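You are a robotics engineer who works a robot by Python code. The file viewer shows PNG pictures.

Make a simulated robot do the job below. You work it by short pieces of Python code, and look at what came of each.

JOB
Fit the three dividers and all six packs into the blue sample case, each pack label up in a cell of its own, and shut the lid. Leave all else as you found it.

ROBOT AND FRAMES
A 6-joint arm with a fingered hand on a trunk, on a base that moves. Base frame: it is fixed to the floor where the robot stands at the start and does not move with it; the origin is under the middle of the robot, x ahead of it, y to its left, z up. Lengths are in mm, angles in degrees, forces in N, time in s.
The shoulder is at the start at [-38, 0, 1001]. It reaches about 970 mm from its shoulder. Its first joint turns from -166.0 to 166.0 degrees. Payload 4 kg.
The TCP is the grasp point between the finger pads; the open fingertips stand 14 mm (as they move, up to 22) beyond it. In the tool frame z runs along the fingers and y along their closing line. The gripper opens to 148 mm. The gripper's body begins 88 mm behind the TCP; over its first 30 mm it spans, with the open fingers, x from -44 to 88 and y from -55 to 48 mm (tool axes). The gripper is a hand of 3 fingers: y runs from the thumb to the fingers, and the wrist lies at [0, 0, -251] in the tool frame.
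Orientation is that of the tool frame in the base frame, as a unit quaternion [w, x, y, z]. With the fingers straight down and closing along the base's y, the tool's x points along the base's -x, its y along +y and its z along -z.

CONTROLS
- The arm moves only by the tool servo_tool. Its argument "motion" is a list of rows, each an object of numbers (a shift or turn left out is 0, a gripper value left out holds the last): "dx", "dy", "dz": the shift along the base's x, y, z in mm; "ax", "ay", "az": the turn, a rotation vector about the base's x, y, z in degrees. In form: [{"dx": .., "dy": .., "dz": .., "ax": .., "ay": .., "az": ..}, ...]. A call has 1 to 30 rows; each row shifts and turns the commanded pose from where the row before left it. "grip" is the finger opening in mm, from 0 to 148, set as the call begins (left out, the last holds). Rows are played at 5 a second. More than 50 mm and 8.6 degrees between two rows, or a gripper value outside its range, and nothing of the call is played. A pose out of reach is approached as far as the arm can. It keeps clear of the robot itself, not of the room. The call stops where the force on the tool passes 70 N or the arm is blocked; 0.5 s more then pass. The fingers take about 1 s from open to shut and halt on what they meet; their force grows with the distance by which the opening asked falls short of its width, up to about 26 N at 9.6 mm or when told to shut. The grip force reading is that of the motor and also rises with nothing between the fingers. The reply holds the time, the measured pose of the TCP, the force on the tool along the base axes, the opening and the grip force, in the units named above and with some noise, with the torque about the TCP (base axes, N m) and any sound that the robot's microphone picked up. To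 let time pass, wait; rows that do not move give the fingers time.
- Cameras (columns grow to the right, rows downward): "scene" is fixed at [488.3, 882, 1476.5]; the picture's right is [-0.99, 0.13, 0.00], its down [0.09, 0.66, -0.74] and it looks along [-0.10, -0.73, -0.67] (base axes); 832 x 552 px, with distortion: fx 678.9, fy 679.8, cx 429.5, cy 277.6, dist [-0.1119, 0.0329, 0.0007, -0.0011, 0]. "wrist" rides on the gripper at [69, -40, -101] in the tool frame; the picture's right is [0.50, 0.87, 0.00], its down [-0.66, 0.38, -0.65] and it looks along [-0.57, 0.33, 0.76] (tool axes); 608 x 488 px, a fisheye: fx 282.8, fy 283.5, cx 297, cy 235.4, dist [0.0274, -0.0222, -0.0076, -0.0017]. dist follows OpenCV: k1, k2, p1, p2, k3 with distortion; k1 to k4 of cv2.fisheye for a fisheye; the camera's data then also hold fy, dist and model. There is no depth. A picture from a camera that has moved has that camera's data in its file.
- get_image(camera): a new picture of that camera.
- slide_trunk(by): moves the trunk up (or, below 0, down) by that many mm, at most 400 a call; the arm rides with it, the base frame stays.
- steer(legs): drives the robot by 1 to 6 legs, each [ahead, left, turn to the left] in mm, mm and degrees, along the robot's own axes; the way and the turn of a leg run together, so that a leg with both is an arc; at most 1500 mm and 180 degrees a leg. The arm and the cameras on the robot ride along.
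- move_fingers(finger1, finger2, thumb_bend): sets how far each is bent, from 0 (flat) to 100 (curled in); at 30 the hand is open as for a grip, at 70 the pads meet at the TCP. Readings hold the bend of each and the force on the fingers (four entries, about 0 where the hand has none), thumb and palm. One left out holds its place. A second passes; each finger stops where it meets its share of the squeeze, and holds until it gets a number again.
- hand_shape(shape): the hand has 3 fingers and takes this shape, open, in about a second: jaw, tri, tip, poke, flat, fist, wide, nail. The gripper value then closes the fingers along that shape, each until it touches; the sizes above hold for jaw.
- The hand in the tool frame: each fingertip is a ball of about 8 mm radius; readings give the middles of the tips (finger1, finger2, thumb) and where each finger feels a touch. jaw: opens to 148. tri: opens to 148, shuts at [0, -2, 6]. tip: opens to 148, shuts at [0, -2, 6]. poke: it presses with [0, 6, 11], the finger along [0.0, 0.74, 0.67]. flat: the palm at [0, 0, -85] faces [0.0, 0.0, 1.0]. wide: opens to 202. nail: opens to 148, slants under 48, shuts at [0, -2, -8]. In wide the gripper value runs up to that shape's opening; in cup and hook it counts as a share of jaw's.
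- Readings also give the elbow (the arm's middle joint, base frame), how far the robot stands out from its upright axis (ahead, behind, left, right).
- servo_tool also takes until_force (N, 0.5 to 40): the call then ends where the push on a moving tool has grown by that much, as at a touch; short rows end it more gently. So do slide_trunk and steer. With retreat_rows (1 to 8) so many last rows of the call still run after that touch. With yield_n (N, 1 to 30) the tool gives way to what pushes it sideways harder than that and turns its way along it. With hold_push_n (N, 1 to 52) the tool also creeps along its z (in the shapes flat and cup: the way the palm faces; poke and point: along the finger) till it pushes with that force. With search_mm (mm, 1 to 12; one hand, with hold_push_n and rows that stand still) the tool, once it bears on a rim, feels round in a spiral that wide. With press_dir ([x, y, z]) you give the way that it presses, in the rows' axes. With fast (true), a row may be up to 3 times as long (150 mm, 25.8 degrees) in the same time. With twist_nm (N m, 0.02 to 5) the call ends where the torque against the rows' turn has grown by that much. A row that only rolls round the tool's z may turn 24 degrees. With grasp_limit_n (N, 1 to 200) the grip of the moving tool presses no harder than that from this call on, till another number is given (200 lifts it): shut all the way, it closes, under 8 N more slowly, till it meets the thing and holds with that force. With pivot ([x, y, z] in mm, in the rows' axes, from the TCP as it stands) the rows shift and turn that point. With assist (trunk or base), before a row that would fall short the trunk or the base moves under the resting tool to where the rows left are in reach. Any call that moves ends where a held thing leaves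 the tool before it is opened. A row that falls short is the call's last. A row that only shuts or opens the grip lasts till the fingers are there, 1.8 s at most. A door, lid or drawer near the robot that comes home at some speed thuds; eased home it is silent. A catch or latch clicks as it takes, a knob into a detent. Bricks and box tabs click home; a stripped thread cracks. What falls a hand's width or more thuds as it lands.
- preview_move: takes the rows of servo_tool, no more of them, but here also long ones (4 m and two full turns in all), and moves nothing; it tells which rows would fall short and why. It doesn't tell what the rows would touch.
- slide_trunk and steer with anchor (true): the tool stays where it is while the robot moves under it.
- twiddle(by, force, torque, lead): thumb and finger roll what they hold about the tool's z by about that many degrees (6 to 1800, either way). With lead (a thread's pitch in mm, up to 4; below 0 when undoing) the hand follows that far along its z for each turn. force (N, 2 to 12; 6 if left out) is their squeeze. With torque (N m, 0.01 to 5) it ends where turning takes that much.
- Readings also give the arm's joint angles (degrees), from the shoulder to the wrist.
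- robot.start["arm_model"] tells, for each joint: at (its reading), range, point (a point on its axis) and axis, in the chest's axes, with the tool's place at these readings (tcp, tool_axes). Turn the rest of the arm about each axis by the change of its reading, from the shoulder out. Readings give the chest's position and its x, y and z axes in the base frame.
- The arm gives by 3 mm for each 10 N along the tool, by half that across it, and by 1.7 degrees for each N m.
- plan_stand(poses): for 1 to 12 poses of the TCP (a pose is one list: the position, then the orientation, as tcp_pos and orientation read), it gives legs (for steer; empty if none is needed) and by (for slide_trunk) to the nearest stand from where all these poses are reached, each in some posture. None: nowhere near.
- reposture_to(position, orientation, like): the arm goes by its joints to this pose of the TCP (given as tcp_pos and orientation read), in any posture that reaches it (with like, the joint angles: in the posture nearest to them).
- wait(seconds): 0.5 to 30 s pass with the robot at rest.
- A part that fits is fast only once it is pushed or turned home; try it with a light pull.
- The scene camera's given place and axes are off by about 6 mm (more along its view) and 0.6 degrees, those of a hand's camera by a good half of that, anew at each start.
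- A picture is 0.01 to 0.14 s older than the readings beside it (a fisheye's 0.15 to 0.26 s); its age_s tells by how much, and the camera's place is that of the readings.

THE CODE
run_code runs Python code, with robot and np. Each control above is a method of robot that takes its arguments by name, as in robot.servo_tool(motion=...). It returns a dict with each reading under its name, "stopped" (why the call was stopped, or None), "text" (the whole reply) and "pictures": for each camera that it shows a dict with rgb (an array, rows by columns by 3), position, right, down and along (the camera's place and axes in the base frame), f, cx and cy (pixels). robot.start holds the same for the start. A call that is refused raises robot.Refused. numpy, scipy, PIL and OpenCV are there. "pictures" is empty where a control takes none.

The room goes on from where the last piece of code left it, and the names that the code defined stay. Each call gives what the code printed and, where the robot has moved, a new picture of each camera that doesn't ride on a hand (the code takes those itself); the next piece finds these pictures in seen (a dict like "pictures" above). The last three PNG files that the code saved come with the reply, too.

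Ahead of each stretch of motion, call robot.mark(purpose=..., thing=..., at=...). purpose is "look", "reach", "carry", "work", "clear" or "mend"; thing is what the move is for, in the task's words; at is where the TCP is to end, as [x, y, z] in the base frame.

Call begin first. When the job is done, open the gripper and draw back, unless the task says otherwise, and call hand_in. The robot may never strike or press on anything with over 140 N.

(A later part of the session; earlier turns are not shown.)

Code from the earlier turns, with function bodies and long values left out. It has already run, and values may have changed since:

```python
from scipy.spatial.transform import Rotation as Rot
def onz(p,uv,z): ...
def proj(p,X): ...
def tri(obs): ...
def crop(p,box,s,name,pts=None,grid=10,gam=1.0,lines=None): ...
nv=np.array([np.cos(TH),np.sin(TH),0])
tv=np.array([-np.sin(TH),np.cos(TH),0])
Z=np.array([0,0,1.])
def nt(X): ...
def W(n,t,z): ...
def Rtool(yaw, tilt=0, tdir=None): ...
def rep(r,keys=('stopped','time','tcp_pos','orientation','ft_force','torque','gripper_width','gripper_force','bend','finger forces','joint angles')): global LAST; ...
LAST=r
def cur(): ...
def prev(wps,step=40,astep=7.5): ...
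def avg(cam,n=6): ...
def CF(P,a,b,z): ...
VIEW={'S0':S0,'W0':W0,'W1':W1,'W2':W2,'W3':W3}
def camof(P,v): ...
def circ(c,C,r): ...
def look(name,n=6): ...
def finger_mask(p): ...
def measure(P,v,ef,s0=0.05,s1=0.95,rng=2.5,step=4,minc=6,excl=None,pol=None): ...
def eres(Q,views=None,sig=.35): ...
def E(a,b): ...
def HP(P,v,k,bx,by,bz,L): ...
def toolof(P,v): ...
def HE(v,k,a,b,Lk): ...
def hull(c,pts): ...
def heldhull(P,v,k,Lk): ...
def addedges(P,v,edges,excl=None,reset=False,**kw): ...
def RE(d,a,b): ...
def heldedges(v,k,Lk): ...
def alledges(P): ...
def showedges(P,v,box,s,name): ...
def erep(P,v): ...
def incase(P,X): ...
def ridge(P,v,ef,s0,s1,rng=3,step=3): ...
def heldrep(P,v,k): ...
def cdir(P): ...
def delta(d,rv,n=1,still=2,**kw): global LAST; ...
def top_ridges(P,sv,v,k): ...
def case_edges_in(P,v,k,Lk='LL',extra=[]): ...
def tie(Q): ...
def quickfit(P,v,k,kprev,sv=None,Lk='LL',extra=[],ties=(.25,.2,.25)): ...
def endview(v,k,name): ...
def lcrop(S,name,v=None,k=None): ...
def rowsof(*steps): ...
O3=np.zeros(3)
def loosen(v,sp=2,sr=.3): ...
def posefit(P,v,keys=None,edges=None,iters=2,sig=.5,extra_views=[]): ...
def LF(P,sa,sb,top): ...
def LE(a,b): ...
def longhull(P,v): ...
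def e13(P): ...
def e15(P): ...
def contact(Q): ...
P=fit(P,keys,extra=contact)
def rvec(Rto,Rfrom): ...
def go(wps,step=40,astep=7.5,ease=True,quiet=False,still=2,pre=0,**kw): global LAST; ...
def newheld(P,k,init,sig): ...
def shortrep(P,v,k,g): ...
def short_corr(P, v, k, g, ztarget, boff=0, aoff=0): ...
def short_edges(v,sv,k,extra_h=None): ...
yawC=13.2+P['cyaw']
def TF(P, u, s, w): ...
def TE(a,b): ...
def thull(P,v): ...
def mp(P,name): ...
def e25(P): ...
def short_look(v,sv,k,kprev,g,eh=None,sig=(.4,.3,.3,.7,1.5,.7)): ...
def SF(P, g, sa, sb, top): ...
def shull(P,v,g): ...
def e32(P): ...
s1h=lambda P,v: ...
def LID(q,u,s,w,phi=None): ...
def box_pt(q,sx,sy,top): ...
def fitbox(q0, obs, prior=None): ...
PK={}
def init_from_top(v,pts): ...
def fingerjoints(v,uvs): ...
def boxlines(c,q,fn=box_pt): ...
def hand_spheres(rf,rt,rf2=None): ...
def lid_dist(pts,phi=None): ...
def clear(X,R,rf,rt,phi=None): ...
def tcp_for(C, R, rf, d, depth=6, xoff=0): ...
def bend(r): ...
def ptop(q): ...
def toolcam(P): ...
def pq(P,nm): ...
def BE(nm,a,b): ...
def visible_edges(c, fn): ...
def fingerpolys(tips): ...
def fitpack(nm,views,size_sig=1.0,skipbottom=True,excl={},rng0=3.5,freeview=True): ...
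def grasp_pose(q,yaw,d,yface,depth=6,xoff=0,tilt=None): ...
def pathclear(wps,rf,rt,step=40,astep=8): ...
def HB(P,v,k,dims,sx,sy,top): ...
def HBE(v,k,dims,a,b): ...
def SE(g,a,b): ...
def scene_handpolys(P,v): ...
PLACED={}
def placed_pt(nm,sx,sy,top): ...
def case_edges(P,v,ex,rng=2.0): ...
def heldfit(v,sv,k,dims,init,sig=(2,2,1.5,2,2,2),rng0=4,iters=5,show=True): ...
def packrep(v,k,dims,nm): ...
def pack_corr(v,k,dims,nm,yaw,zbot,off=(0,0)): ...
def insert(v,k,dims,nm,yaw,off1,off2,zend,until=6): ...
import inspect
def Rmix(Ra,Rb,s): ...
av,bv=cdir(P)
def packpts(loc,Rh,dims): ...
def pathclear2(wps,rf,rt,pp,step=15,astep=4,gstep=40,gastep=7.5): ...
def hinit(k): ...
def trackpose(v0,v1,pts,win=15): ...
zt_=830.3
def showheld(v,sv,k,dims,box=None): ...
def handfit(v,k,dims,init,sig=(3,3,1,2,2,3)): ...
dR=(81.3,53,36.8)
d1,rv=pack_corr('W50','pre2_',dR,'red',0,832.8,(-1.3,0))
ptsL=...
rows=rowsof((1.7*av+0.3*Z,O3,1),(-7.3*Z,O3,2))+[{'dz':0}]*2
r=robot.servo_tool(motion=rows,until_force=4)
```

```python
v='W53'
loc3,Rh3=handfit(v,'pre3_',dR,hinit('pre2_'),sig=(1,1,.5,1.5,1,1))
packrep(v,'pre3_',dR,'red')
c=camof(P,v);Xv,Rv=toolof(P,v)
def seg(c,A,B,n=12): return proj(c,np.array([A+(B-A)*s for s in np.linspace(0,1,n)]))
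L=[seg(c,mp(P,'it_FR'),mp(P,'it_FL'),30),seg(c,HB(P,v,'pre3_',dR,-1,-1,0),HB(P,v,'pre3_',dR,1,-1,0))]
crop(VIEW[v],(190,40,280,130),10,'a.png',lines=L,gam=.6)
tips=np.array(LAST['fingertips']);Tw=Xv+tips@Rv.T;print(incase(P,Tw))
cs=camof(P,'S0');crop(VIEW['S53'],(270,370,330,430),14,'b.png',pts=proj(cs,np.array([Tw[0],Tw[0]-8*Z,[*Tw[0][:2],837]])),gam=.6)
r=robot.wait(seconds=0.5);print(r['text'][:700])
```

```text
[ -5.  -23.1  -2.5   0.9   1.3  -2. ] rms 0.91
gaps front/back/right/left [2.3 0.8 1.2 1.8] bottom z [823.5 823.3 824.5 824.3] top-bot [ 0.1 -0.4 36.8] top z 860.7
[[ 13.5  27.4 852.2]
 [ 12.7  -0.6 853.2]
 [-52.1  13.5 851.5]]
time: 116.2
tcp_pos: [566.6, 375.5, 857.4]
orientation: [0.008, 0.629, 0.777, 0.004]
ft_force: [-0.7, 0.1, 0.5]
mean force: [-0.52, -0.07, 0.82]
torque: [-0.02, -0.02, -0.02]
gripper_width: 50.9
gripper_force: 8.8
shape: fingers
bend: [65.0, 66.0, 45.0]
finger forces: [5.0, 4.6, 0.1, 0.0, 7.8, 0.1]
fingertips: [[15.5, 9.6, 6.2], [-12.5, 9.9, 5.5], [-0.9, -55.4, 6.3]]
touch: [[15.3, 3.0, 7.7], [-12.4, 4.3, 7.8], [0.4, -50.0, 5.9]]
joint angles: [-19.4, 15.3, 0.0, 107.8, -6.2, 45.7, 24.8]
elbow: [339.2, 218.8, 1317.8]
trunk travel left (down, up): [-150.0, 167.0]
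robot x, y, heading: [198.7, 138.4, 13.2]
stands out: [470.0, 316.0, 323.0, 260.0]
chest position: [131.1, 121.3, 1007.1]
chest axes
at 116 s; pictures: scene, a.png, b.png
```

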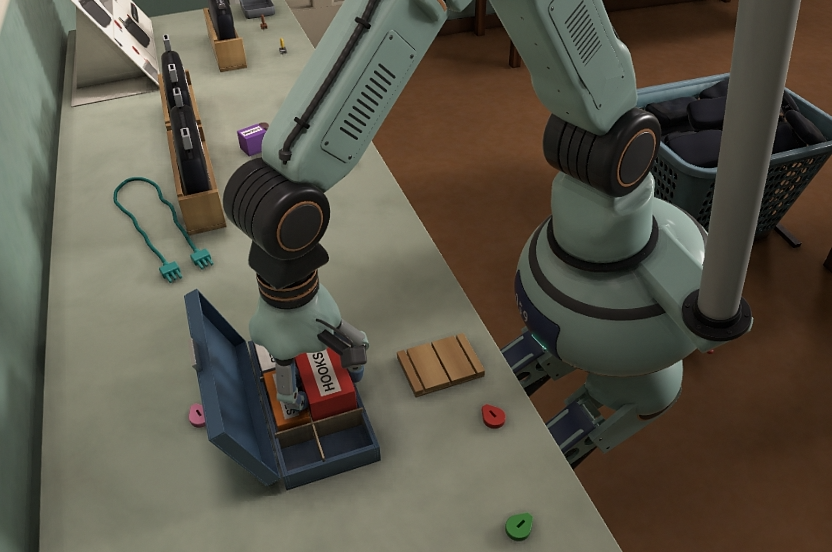

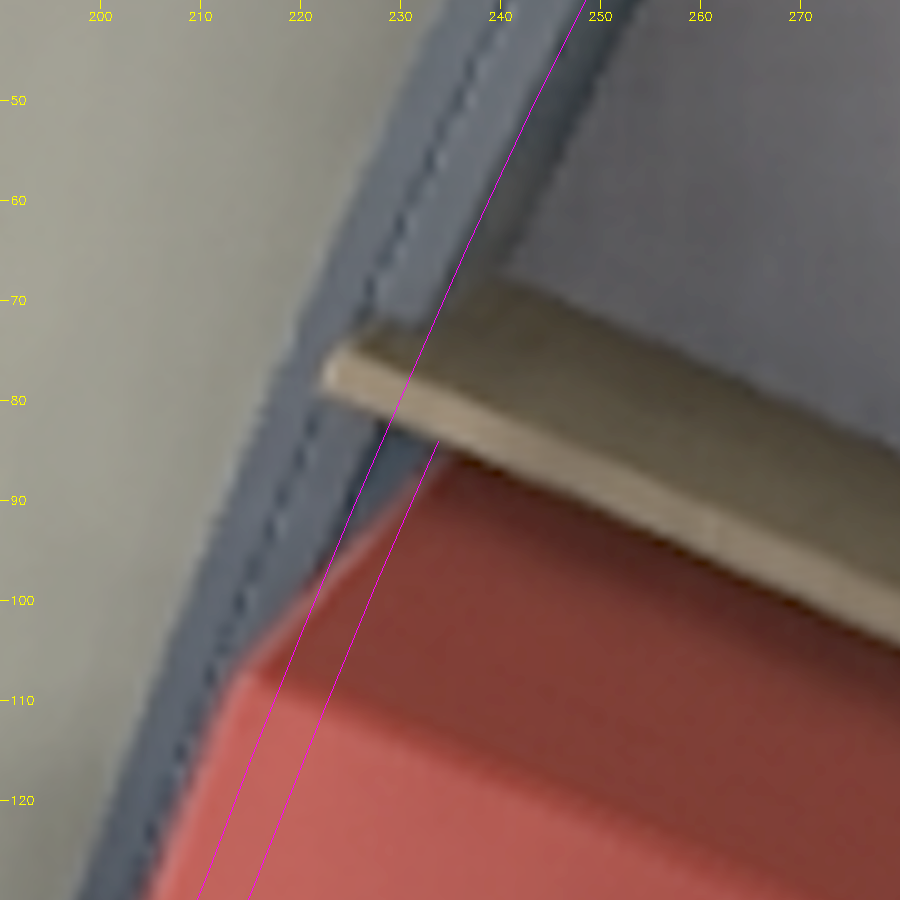

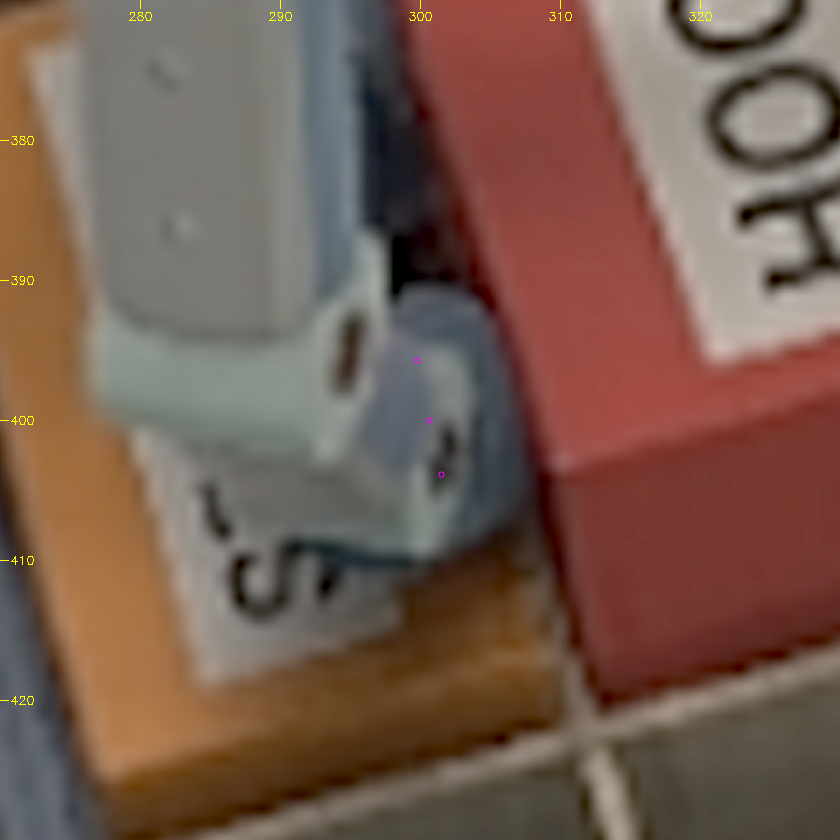

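```python
X,R=cur()
robot.mark(purpose='clear',thing='red pack (HOOKS)',at=(X+[0,0,40]).tolist())
r=robot.move_fingers(finger1=63,finger2=63,thumb_bend=40);rep(r);print(r.get('touch'),r['fingertips'],r['text'][:200])
p=avg('wrist');crop(p,(110,0,540,330),2.6,'a.png',grid=20)
VIEW['S54']=avg('scene');crop(VIEW['S54'],(240,310,400,470),6,'b.png')
```

```text
{'stopped': None, 'time': 117.4, 'tcp_pos': [567.9, 376.2, 859.4], 'orientation': [0.008, 0.629, 0.777, 0.004], 'ft_force': [0.2, -0.3, 1.4], 'torque': [0.05, 0.03, 0.05], 'gripper_width': 61.0, 'gripper_force': 0.6, 'bend': [64.0, 63.0, 41.0], 'finger forces': [1.7, 0.0, 0.0, 0.0, 0.1, 0.0], 'joint angles': [-19.4, 15.2, 0.0, 107.8, -6.1, 45.7, 24.7]}
  nt [638.8 236.6 859.4]
[[15.5, 7.5, 16.0], None, None] [[16.0, 8.4, 7.2], [-17.3, 11.1, 6.2], [0.2, -65.4, 6.3]] time: 117.4
tcp_pos: [567.9, 376.2, 859.4]
orientation: [0.008, 0.629, 0.777, 0.004]
ft_force: [0.2, -0.3, 1.4]
mean force: [0.0, 0.42, 1.28]
torque: [0.05, 0.03, 0.05]
gripper_width: 61.0
gripper_for
at 118 s; pictures: scene, a.png, b.png
```

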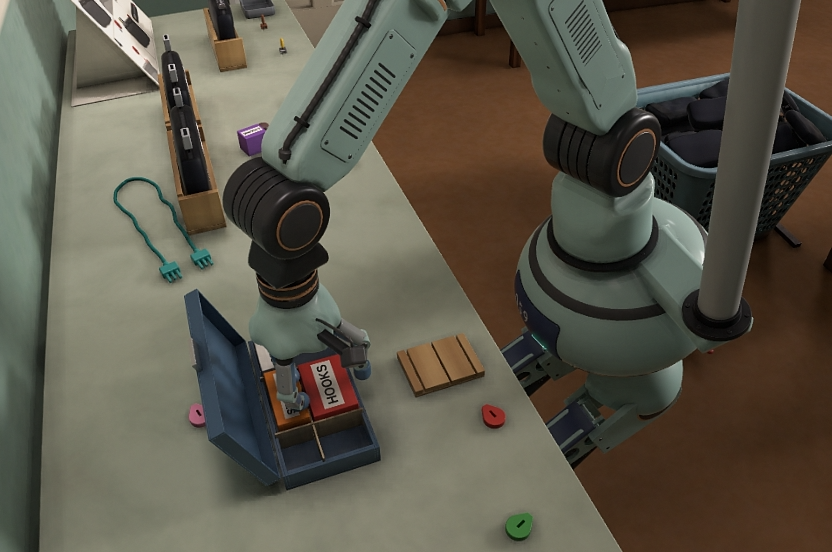

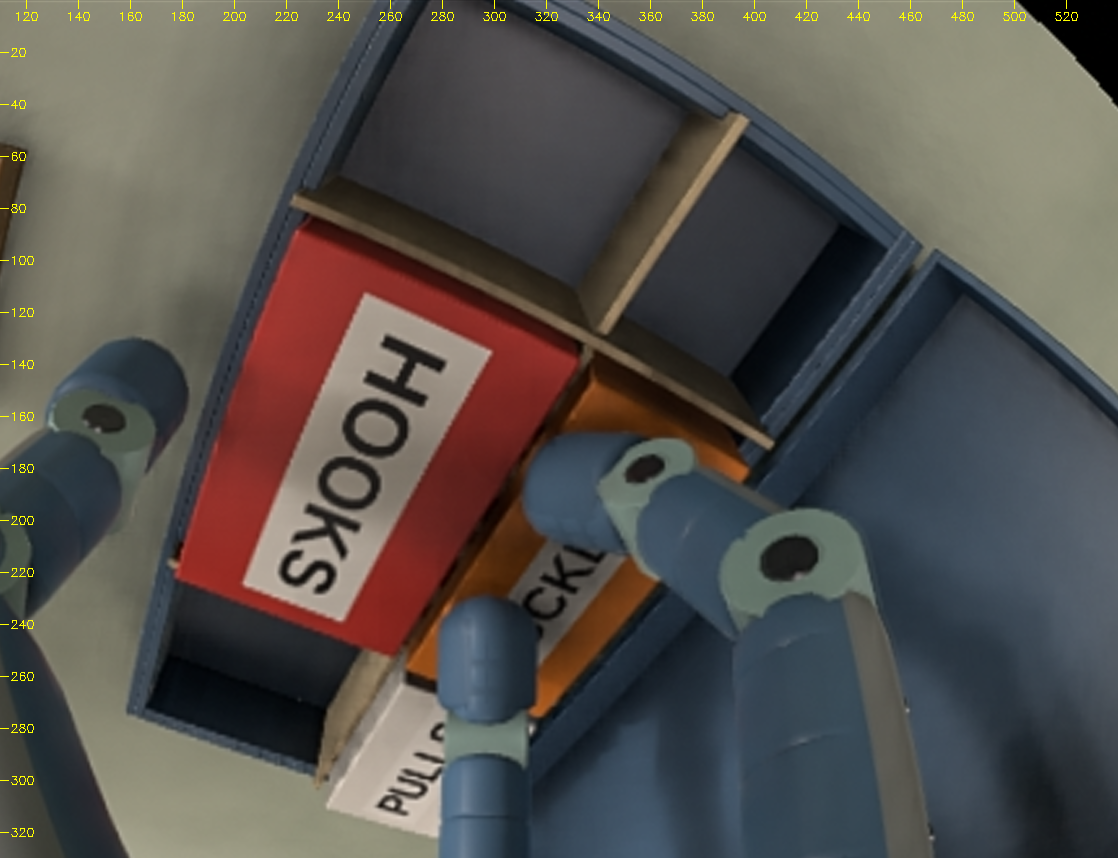

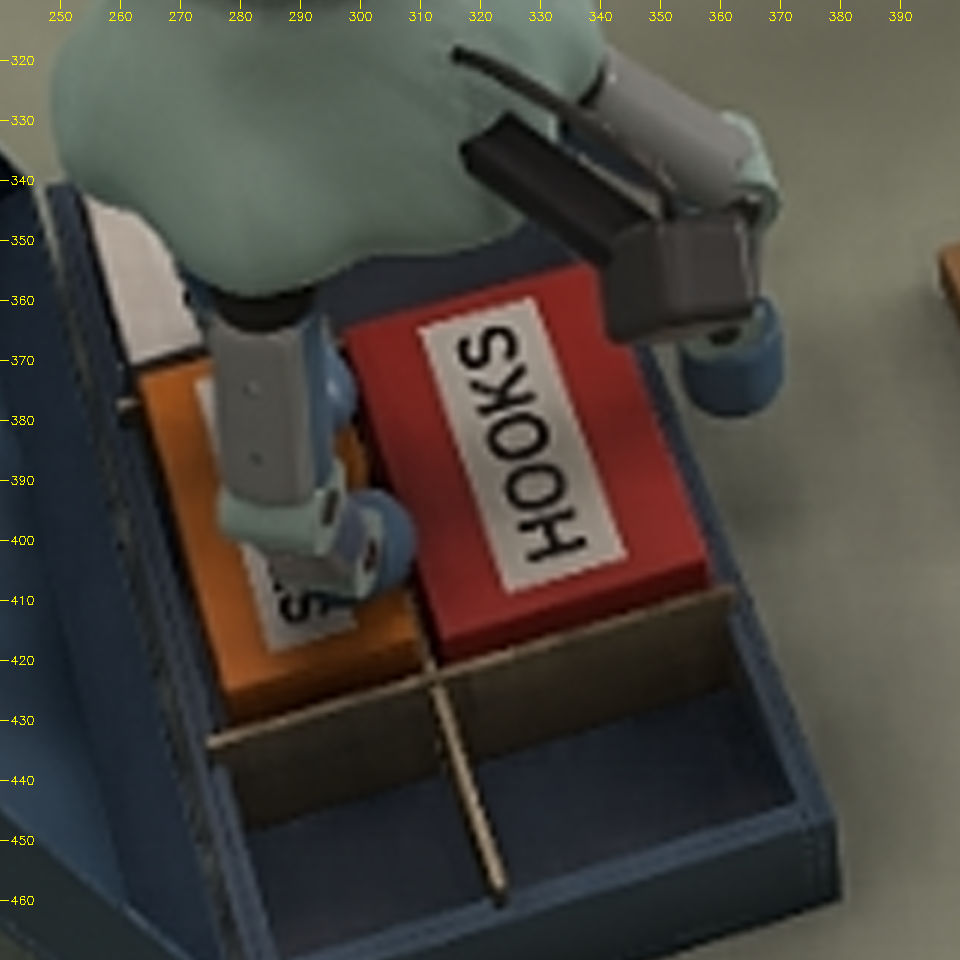

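```python
PLACED['red']=(-21.05,9,53,81.3,36.8)
look('W54');loosen('W54',1,.15);trackpose('W53','W54',ptsL[:6])
cw=camof(P,'W54');cs=camof(P,'S0')
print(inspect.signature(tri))
def w(u,v): return np.array([110+u/2.6,v/2.6])
def s(u,v): return np.array([240+u/6,310+v/6])
for nm,a,b in (('red FL',w(303,218),s(707,557)),('red BL',w(581,352),s(440,637)),('orange FL',w(596,366),s(415,640)),('orange BL',w(748,472),s(222,690)),('red BR',w(395,655),s(347,326))):
    try: Xx=tri([cw,cs],[a,b])
    except Exception as e: Xx=tri([(cw,a),(cs,b)])
    print(nm,Xx, incase(P,np.array(Xx[0] if isinstance(Xx,tuple) else Xx)))
```

```text
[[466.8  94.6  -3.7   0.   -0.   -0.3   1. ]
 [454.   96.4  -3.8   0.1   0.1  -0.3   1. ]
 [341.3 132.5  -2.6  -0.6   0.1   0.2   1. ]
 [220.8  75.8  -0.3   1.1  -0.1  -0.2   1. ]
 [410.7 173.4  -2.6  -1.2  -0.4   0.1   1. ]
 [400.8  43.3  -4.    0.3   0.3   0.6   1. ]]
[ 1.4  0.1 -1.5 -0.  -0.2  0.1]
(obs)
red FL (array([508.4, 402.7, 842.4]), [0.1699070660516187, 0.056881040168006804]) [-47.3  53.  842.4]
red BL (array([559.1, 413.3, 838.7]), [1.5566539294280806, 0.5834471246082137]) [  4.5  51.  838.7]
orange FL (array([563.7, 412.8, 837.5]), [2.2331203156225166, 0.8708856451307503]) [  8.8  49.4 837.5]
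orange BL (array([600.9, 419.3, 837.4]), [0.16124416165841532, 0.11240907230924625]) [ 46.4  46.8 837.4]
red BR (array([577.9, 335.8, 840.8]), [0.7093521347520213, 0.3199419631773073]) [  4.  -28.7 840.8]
at 118 s; pictures: none, as the robot has not moved
```

```python
q=PK['purple'];print(q, 'brown thing',nt(onz(cs,np.array([265.,127]),805)))
yawP=13.2+q[2]
for tl in (0,-5,-8):
    Xg,Rg=grasp_pose(q,yawP,43,2.5,5,0,tl)
    Rp=Rot.from_rotvec(np.radians(yawC+90-yawP)*Z).as_matrix()@Rg;loc=Rg.T@(ptop(q)-Xg)
    print(tl,nt(Xg),Rp[:,2].round(2),[ (clear(CF(P,29.15,76.4,zb+36.6)-Rp@loc,Rp,15,50),clear(CF(P,29.15,76.4,zb+36.6)-Rp@loc,Rp,21,70)[0]) for zb in (818,839)])
crop(VIEW['SA'],(215,100,305,175),9,'a.png',lines=boxlines(cs,q))
```

```text
[ 601.3 -396.8   18.8   42.1   37.9   35.7] brown thing [ 570.8 -448.9  805. ]
0 [ 619.3 -390.7  832.1] [ 0.  0. -1.] [((5.9, [-33.0, 19.0, -23.0]), 3.5), ((11.9, [-41.0, 23.0, -35.0]), 9.8)]
-5 [ 619.2 -390.2  832.1] [ 0.1  0.  -1. ] [((9.0, [-30.0, 17.0, -17.0]), 5.7), ((15.7, [-37.0, 21.0, -29.0]), 12.3)]
-8 [ 619.1 -389.9  832.1] [ 0.1  0.  -1. ] [((10.6, [-26.0, 15.0, -11.0]), 7.1), ((17.6, [-30.0, 17.0, -17.0]), 13.8)]
at 118 s; pictures: a.png
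```

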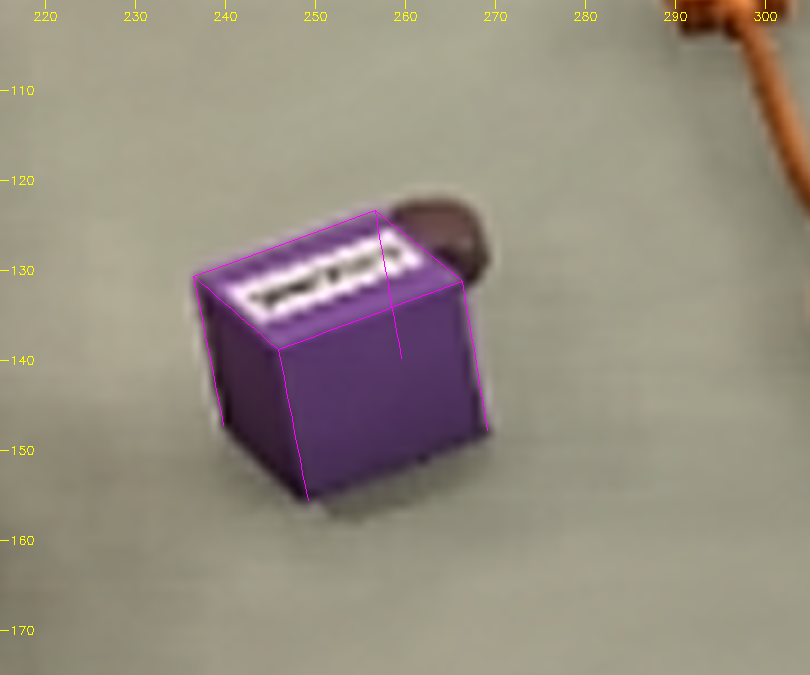

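```python
X,R=cur();Xg,Rg=grasp_pose(q,yawP,43,2.5,5,0,-5)
Xh=Xg+4*Rg[:,1]+42*Z
wps=[(X+28*Z-3*av-8*bv,R),(W(615,-80,915),Rmix(R,Rg,.5)),(Xh+14*Z+30*tv,Rmix(R,Rg,.97)),(Xh,Rg)]
print(pathclear(wps,21,70,step=15)[0]);prev(wps,48)
robot.mark(purpose='reach',thing='purple pack',at=Xg.tolist())
r=go(wps,step=48)
look('W55');loosen('W55',1,.15);VIEW['S55']=avg('scene')
crop(VIEW['W55'],(0,0,608,488),1.8,'a.png',grid=50,lines=boxlines(camof(P,'W55'),PK['purple']))
```

```text
46.1
every row is in reach
fingertips at the last pose, as now bent (base frame): [[696.0, -222.0, 865.0], [714.0, -245.0, 868.0], [639.0, -272.0, 867.0]]
{'stopped': None, 'time': 121.5, 'tcp_pos': [695.2, -236.3, 872.3], 'orientation': [0.038, 0.487, 0.872, -0.022], 'ft_force': [-0.5, 0.2, 0.4], 'torque': [0.03, 0.0, 0.02], 'gripper_width': 62.0, 'gripper_force': 0.1, 'bend': [63.0, 63.0, 41.0], 'finger forces': [0.0, 0.0, 0.0, 0.0, 0.0, 0.0], 'joint angles': [49.0, 38.9, 0.0, 68.1, 7.4, 61.1, -69.7]}
  nt [ 622.9 -388.8  872.3]
  rows 19 err [-0.1  0.1 -1.8] [-0.1  0.1 -0.3]
at 122 s; pictures: scene, a.png
```

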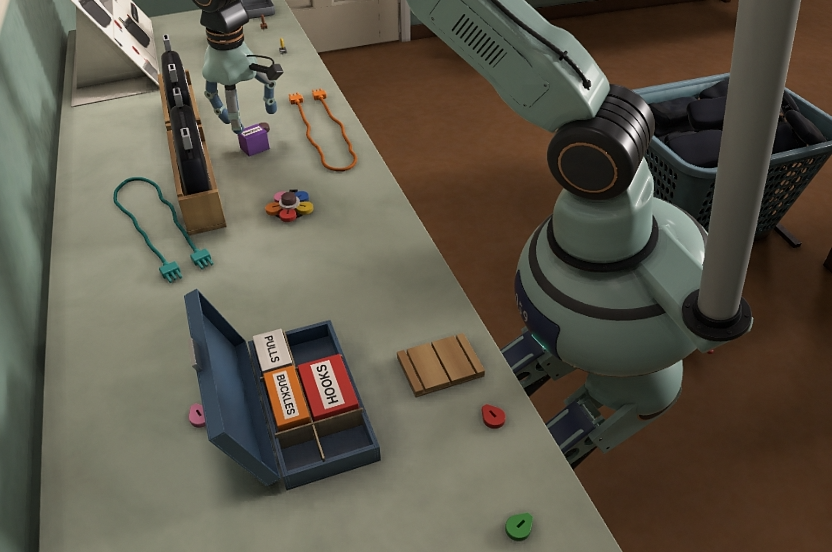

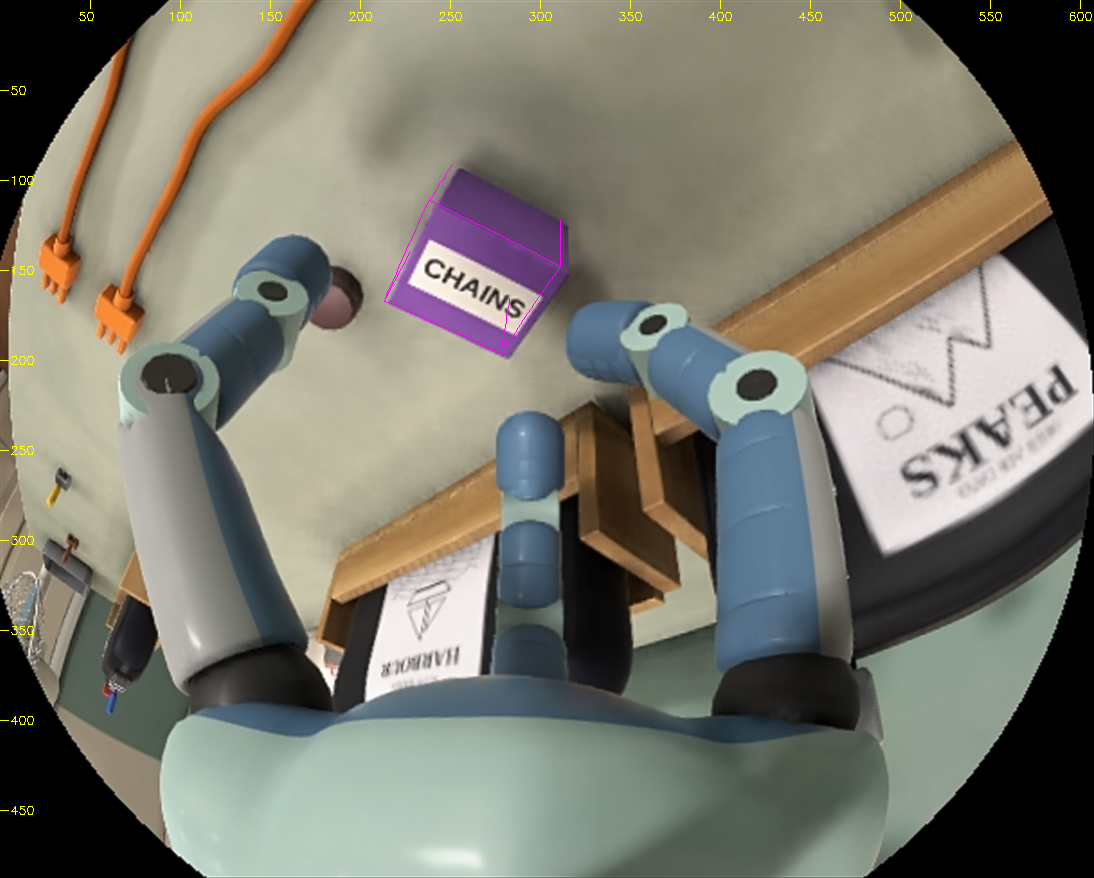

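```python
PK['purple'][3:]=[43.2,37.3,36.8]
q=fitpack('purple',['W55','SA'],size_sig=.4,skipbottom=False,rng0=5);dv=toolof(P,'W55')[0]-cur()[0];print(dv)
crop(VIEW['W55'],(180,60,360,230),5,'a.png',grid=20,lines=boxlines(camof(P,'W55'),PK['purple']))
print('holder',nt(onz(camof(P,'W55'),np.array([420.,165]),795.4)),nt(onz(camof(P,'W55'),np.array([327.,224]),795.4)))
```

```text
purple [ 601.6 -393.9   18.3   42.8   37.2   37.1] rms 0.87 [-0.1 -0.6  0.   0.7 -0.  -0.1]
[-1.1  0.4 -1.4]
holder [ 684.7 -329.4  795.4] [ 687.3 -415.9  795.4]
at 122 s; pictures: a.png
```

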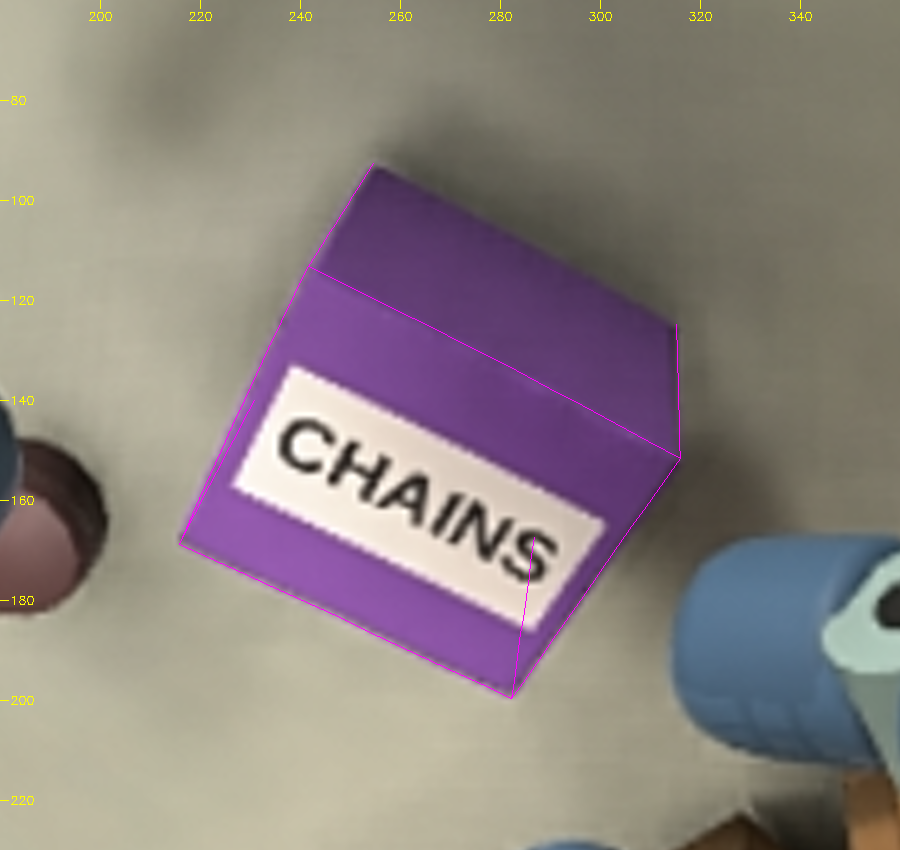

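```python
q=PK['purple'].copy();q[5]=36.9
Xg,Rg=grasp_pose(q,13.2+q[2],43,2.0,5,0,-5);Xg=Xg-[-0.8,0.3,-0.3]
r=go([(Xg+3.5*Rg[:,1]+12*Z,Rg),(Xg+0.5*Rg[:,1],Rg)],step=16,still=0,until_force=8)
if not r['stopped']:
    r=robot.move_fingers(finger1=66.5,finger2=66.5,thumb_bend=49);rep(r);print(r['fingertips'],r.get('touch'))
    r=robot.move_fingers(thumb_bend=63);rep(r);print(r['fingertips'],r.get('touch'))
look('W56');loosen('W56',1,.15)
dP=(37.3,43.2,36.8)
loc,Rh=handfit('W56','ppu1_',dP,(0,-20,-0.5,0,5,0))
```

```text
{'stopped': None, 'time': 123.5, 'tcp_pos': [692.3, -236.5, 833.3], 'orientation': [0.039, 0.487, 0.872, -0.022], 'ft_force': [0.2, -0.3, 1.3], 'torque': [-0.01, -0.02, 0.0], 'gripper_width': 61.9, 'gripper_force': 0.5, 'bend': [63.0, 63.0, 41.0], 'finger forces': [0.2, 0.0, 0.0, 0.0, 0.1, 0.0], 'joint angles': [48.6, 41.1, 0.0, 70.5, 7.7, 56.4, -69.9]}
  nt [ 620.  -388.3  833.3]
  rows 4 err [-0.9 -0.9 -0.3] [-0.1 -0.1  0.1]
{'stopped': None, 'time': 124.7, 'tcp_pos': [692.3, -236.7, 833.5], 'orientation': [0.039, 0.487, 0.872, -0.022], 'ft_force': [0.2, 0.0, 0.4], 'torque': [0.03, -0.01, 0.0], 'gripper_width': 42.2, 'gripper_force': 5.5, 'bend': [65.0, 66.0, 48.0], 'finger forces': [2.7, 2.5, 0.0, 0.0, 5.5, 0.0], 'joint angles': [48.6, 41.1, 0.0, 70.6, 7.6, 56.4, -69.9]}
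  nt [ 620.  -388.5  833.5]
[[13.6, 8.7, 6.1], [-13.2, 8.6, 5.8], [0.1, -47.1, 4.9]] [[14.0, 3.1, 6.2], [-13.0, 2.8, 6.6], [-0.1, -40.8, 4.3]]
{'stopped': None, 'time': 125.7, 'tcp_pos': [693.0, -236.4, 835.7], 'orientation': [0.037, 0.486, 0.873, -0.024], 'ft_force': [-0.8, -0.5, 2.2], 'torque': [-0.05, 0.11, 0.04], 'gripper_width': 41.7, 'gripper_force': 8.4, 'bend': [67.0, 66.0, 53.0], 'finger forces': [4.5, 3.7, 0.0, 0.0, 8.5, 0.0], 'joint angles': [48.5, 41.0, 0.0, 70.5, 7.4, 56.6, -69.7]}
  nt [ 620.7 -388.4  835.7]
[[12.7, 7.6, 4.8], [-13.9, 6.9, 4.7], [0.7, -47.5, 9.1]] [[13.0, 2.2, 5.1], [-13.3, 0.9, 5.3], [0.6, -41.5, 9.2]]
[ -0.5 -20.2   1.8  -1.7   4.8   0.6] rms 0.86
at 126 s; pictures: scene, a.png
```

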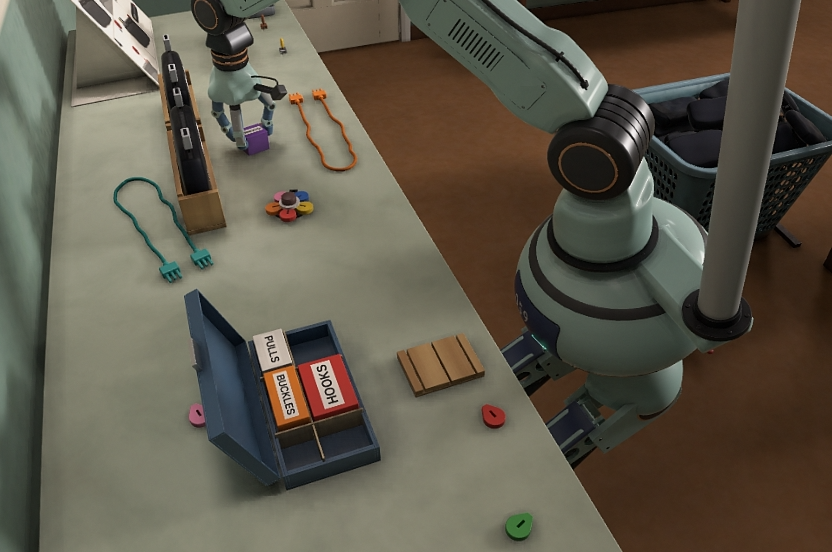

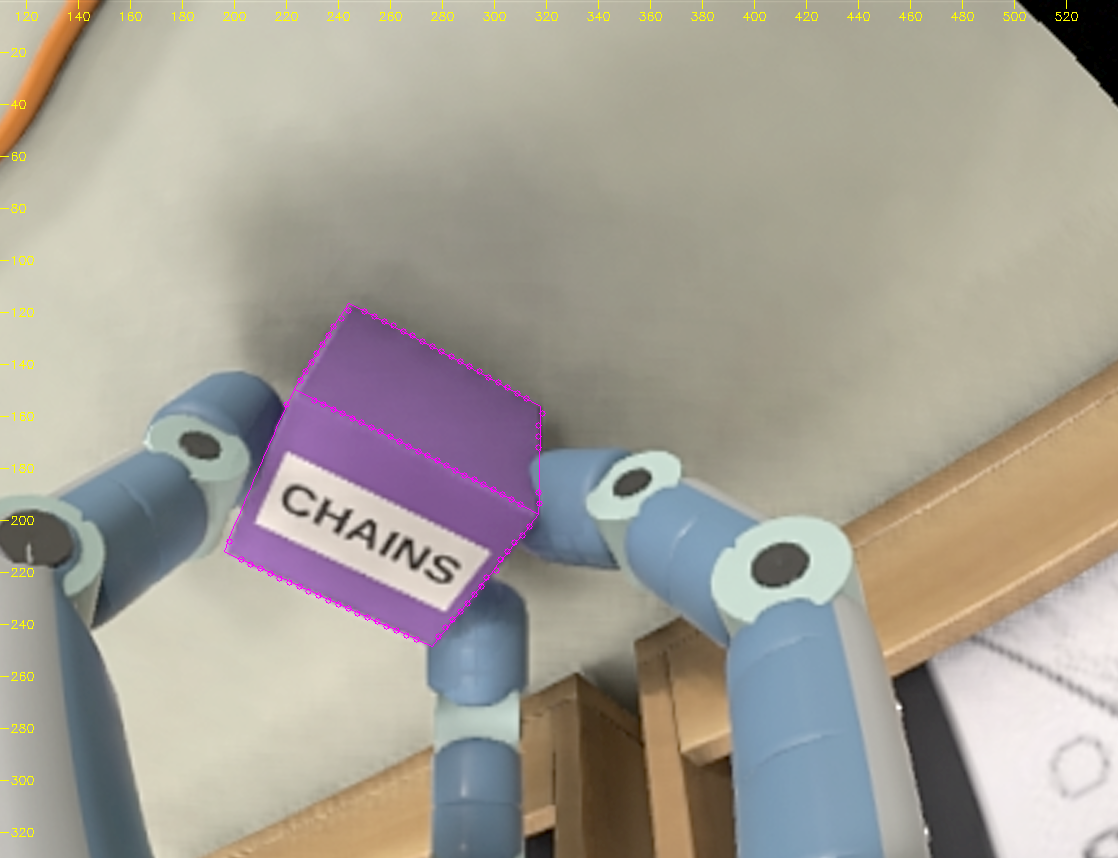

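```python
pp=packpts(loc,Rh,dP);X,R=cur()
Rp=Rtool(yawC+90)@Rh.T;Xp=CF(P,29.15+0.5,76.4+1.5,841+36.8)-Rp@loc;print(nt(Xp),clear(Xp,Rp,15,48))
wps=[(X+32*Z-3*nv+4*tv,R),(W(600,-60,925),Rmix(R,Rp,.45)),(Xp+28*Z-28*av-55*bv,Rmix(R,Rp,.96)),(Xp,Rp)]
pathclear2(wps,15,48,pp,gstep=46);prev(wps,46)
robot.mark(purpose='carry',thing='purple pack (CHAINS)',at=(Xp-22*Z).tolist())
r=go(wps,step=46)
look('W57');loosen('W57',1,.15);VIEW['S57']=avg('scene')
handfit('W57','ppu2_',dP,hinit('ppu1_'),sig=(1.5,2,1.5,4,2,2))
heldfit('W57','S57','ppu3_',dP,hinit('ppu2_'),sig=(1,1,1,1.5,1.5,1))
packrep('W57','ppu3_',dP,'purple');print(pack_corr('W57','ppu3_',dP,'purple',90,833.5))
```

```text
[662.4 322.1 879. ] (17.4, [-30.0, 17.0, -17.0])
hand 17.4 [451.7, 450.8, 439.9, 418.4, 388.6, 353.1, 314.7, 276.2, 240.1, 207.9, 180.2, 148.2, 114.5, 87.1, 72.7, 68.4, 63.5, 57.6, 50.5, 38.5, 21.5] 
pack 15.3 [494.5, 490.6, 478.8, 456.6, 425.8, 388.8, 348.0, 306.1, 265.6, 228.8, 196.7, 165.8, 132.4, 102.9, 82.6, 77.8, 75.0, 68.1, 59.7, 45.7, 26.2]
every row is in reach
fingertips at the last pose, as now bent (base frame): [[557.0, 470.0, 871.0], [583.0, 475.0, 873.0], [584.0, 420.0, 869.0]]
{'stopped': None, 'time': 130.7, 'tcp_pos': [571.8, 466.0, 876.8], 'orientation': [0.042, -0.124, 0.991, -0.008], 'ft_force': [-0.1, -0.2, -0.9], 'torque': [0.03, 0.0, 0.02], 'gripper_width': 41.6, 'gripper_force': 8.0, 'bend': [67.0, 66.0, 53.0], 'finger forces': [4.4, 3.7, 0.0, 0.0, 8.1, 0.0], 'joint angles': [-29.3, 19.9, 0.0, 97.6, -11.9, 49.6, -54.8]}
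  nt [663.1 323.1 876.8]
  rows 23 err [ 0.4  1.1 -2.2] [ 0.2  0.1 -0.3]
[ -1.8 -21.1   2.   -3.9   6.    0.9] rms 0.5
{'W57d0': -0.75, 'W57d1': -0.2, 'W57d2': -1.9, 'W57d3': -0.39, 'W57d4': 0.18, 'W57d5': 0.43, 'ppu3_x': -1.74, 'ppu3_y': -21.24, 'ppu3_z': 1.89, 'ppu3_r': -4.23, 'ppu3_p': 6.01, 'ppu3_w': 0.82} rms 0.87
gaps front/back/right/left [ 1.3  0.9  3.5 -0.7] bottom z [837.6 840.2 838.4 840.9] top-bot [ 0.7 -2.2 36.7] top z 876.0
(array([-1.2, -0.2, -7. ]), array([-3. , -1.9,  0.7]))
at 131 s; pictures: scene, a.png, b.png
```

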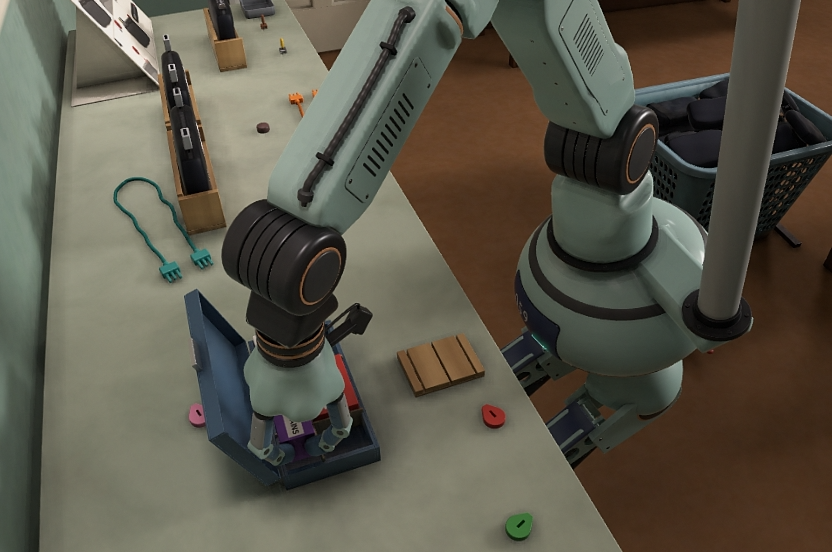

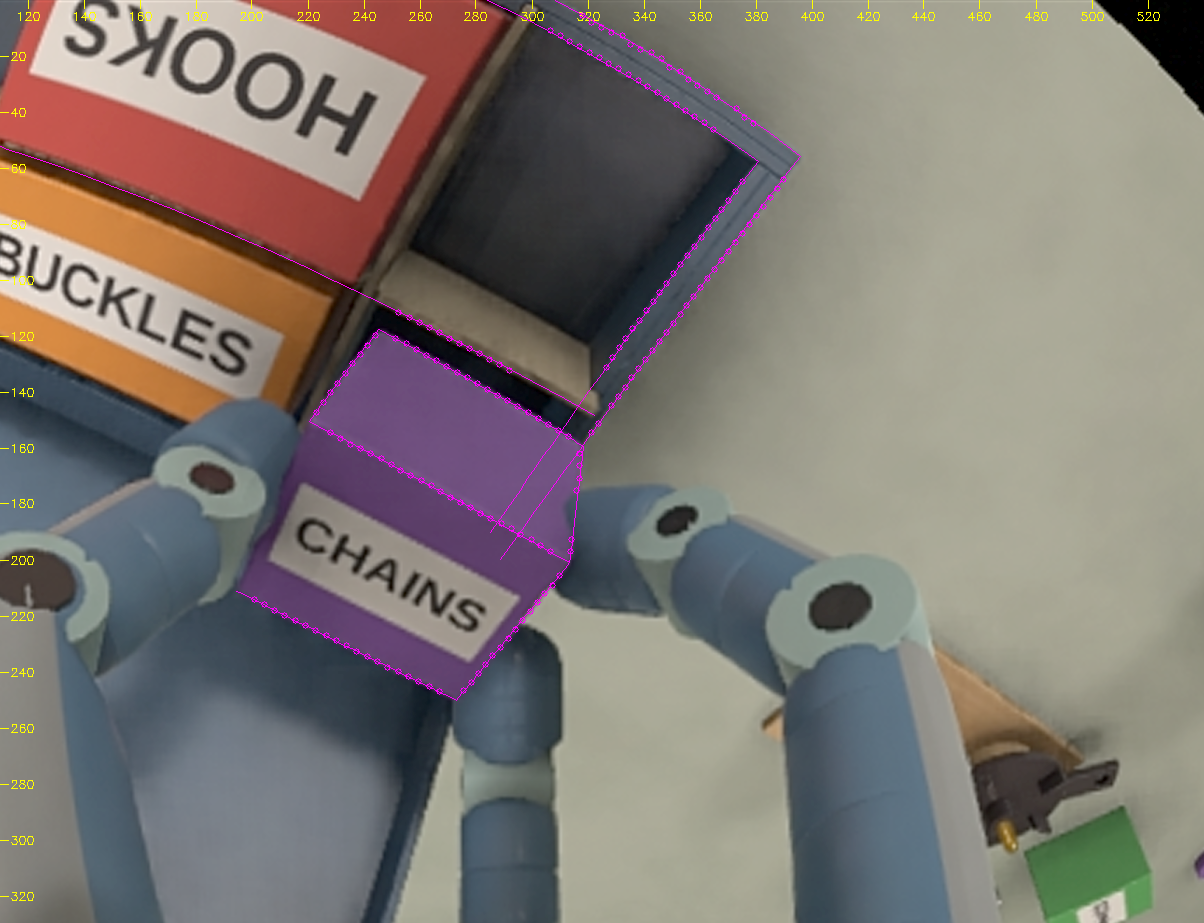

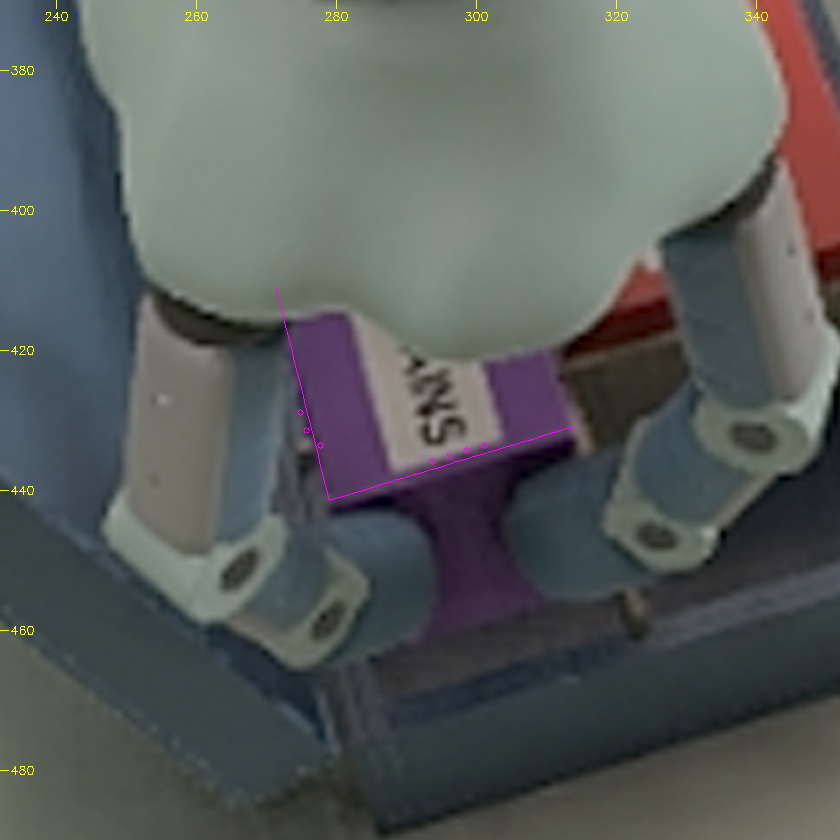

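```python
for i in range(6): P[f'W57d{i}']=0
heldfit('W57',None,'ppu3_',dP,hinit('ppu2_'),sig=(1,1,1,1.5,1.5,1))
packrep('W57','ppu3_',dP,'purple');print(pack_corr('W57','ppu3_',dP,'purple',90,833.5))
cs=camof(P,'S0');fn=lambda *q:HB(P,'W57','ppu3_',dP,*q)
L=[proj(cs,np.array([fn(*a),fn(*b)])) for a,b,inn in visible_edges(cs,fn)]
crop(VIEW['S57'],(260,400,340,480),11,'b.png',lines=L,gam=.6)
c=camof(P,'W57');L=[seg(c,CF(P,-53,b,zt_),CF(P,53,b,zt_)) for b in (51.2,53.2)]+[seg(c,CF(P,a,-30,zt_),CF(P,a,103,zt_)) for a in (7.1,9.1)]+[seg(c,mp(P,'it_FL'),mp(P,'it_BL')),seg(c,mp(P,'it_BR'),mp(P,'it_BL'),40),seg(c,CF(P,-49.2,99.6,800.2),CF(P,7,99.6,800.2))]
crop(VIEW['W57'],(190,0,410,180),5.5,'a.png',lines=L,gam=.7,grid=20)
```

```text
{'W57d0': 0.41, 'W57d1': 0.47, 'W57d2': -0.82, 'W57d3': 0.0, 'W57d4': 0.06, 'W57d5': -0.05, 'ppu3_x': -1.83, 'ppu3_y': -21.12, 'ppu3_z': 2.06, 'ppu3_r': -3.88, 'ppu3_p': 6.01, 'ppu3_w': 0.88} rms 0.55
gaps front/back/right/left [ 1.6  0.8  4.1 -1.1] bottom z [837.  838.9 837.8 839.7] top-bot [ 0.8 -1.6 36.8] top z 875.1
(array([-1.1, -1.3, -5.8]), array([-2.1, -1.8,  0.5]))
at 131 s; pictures: b.png, a.png
```

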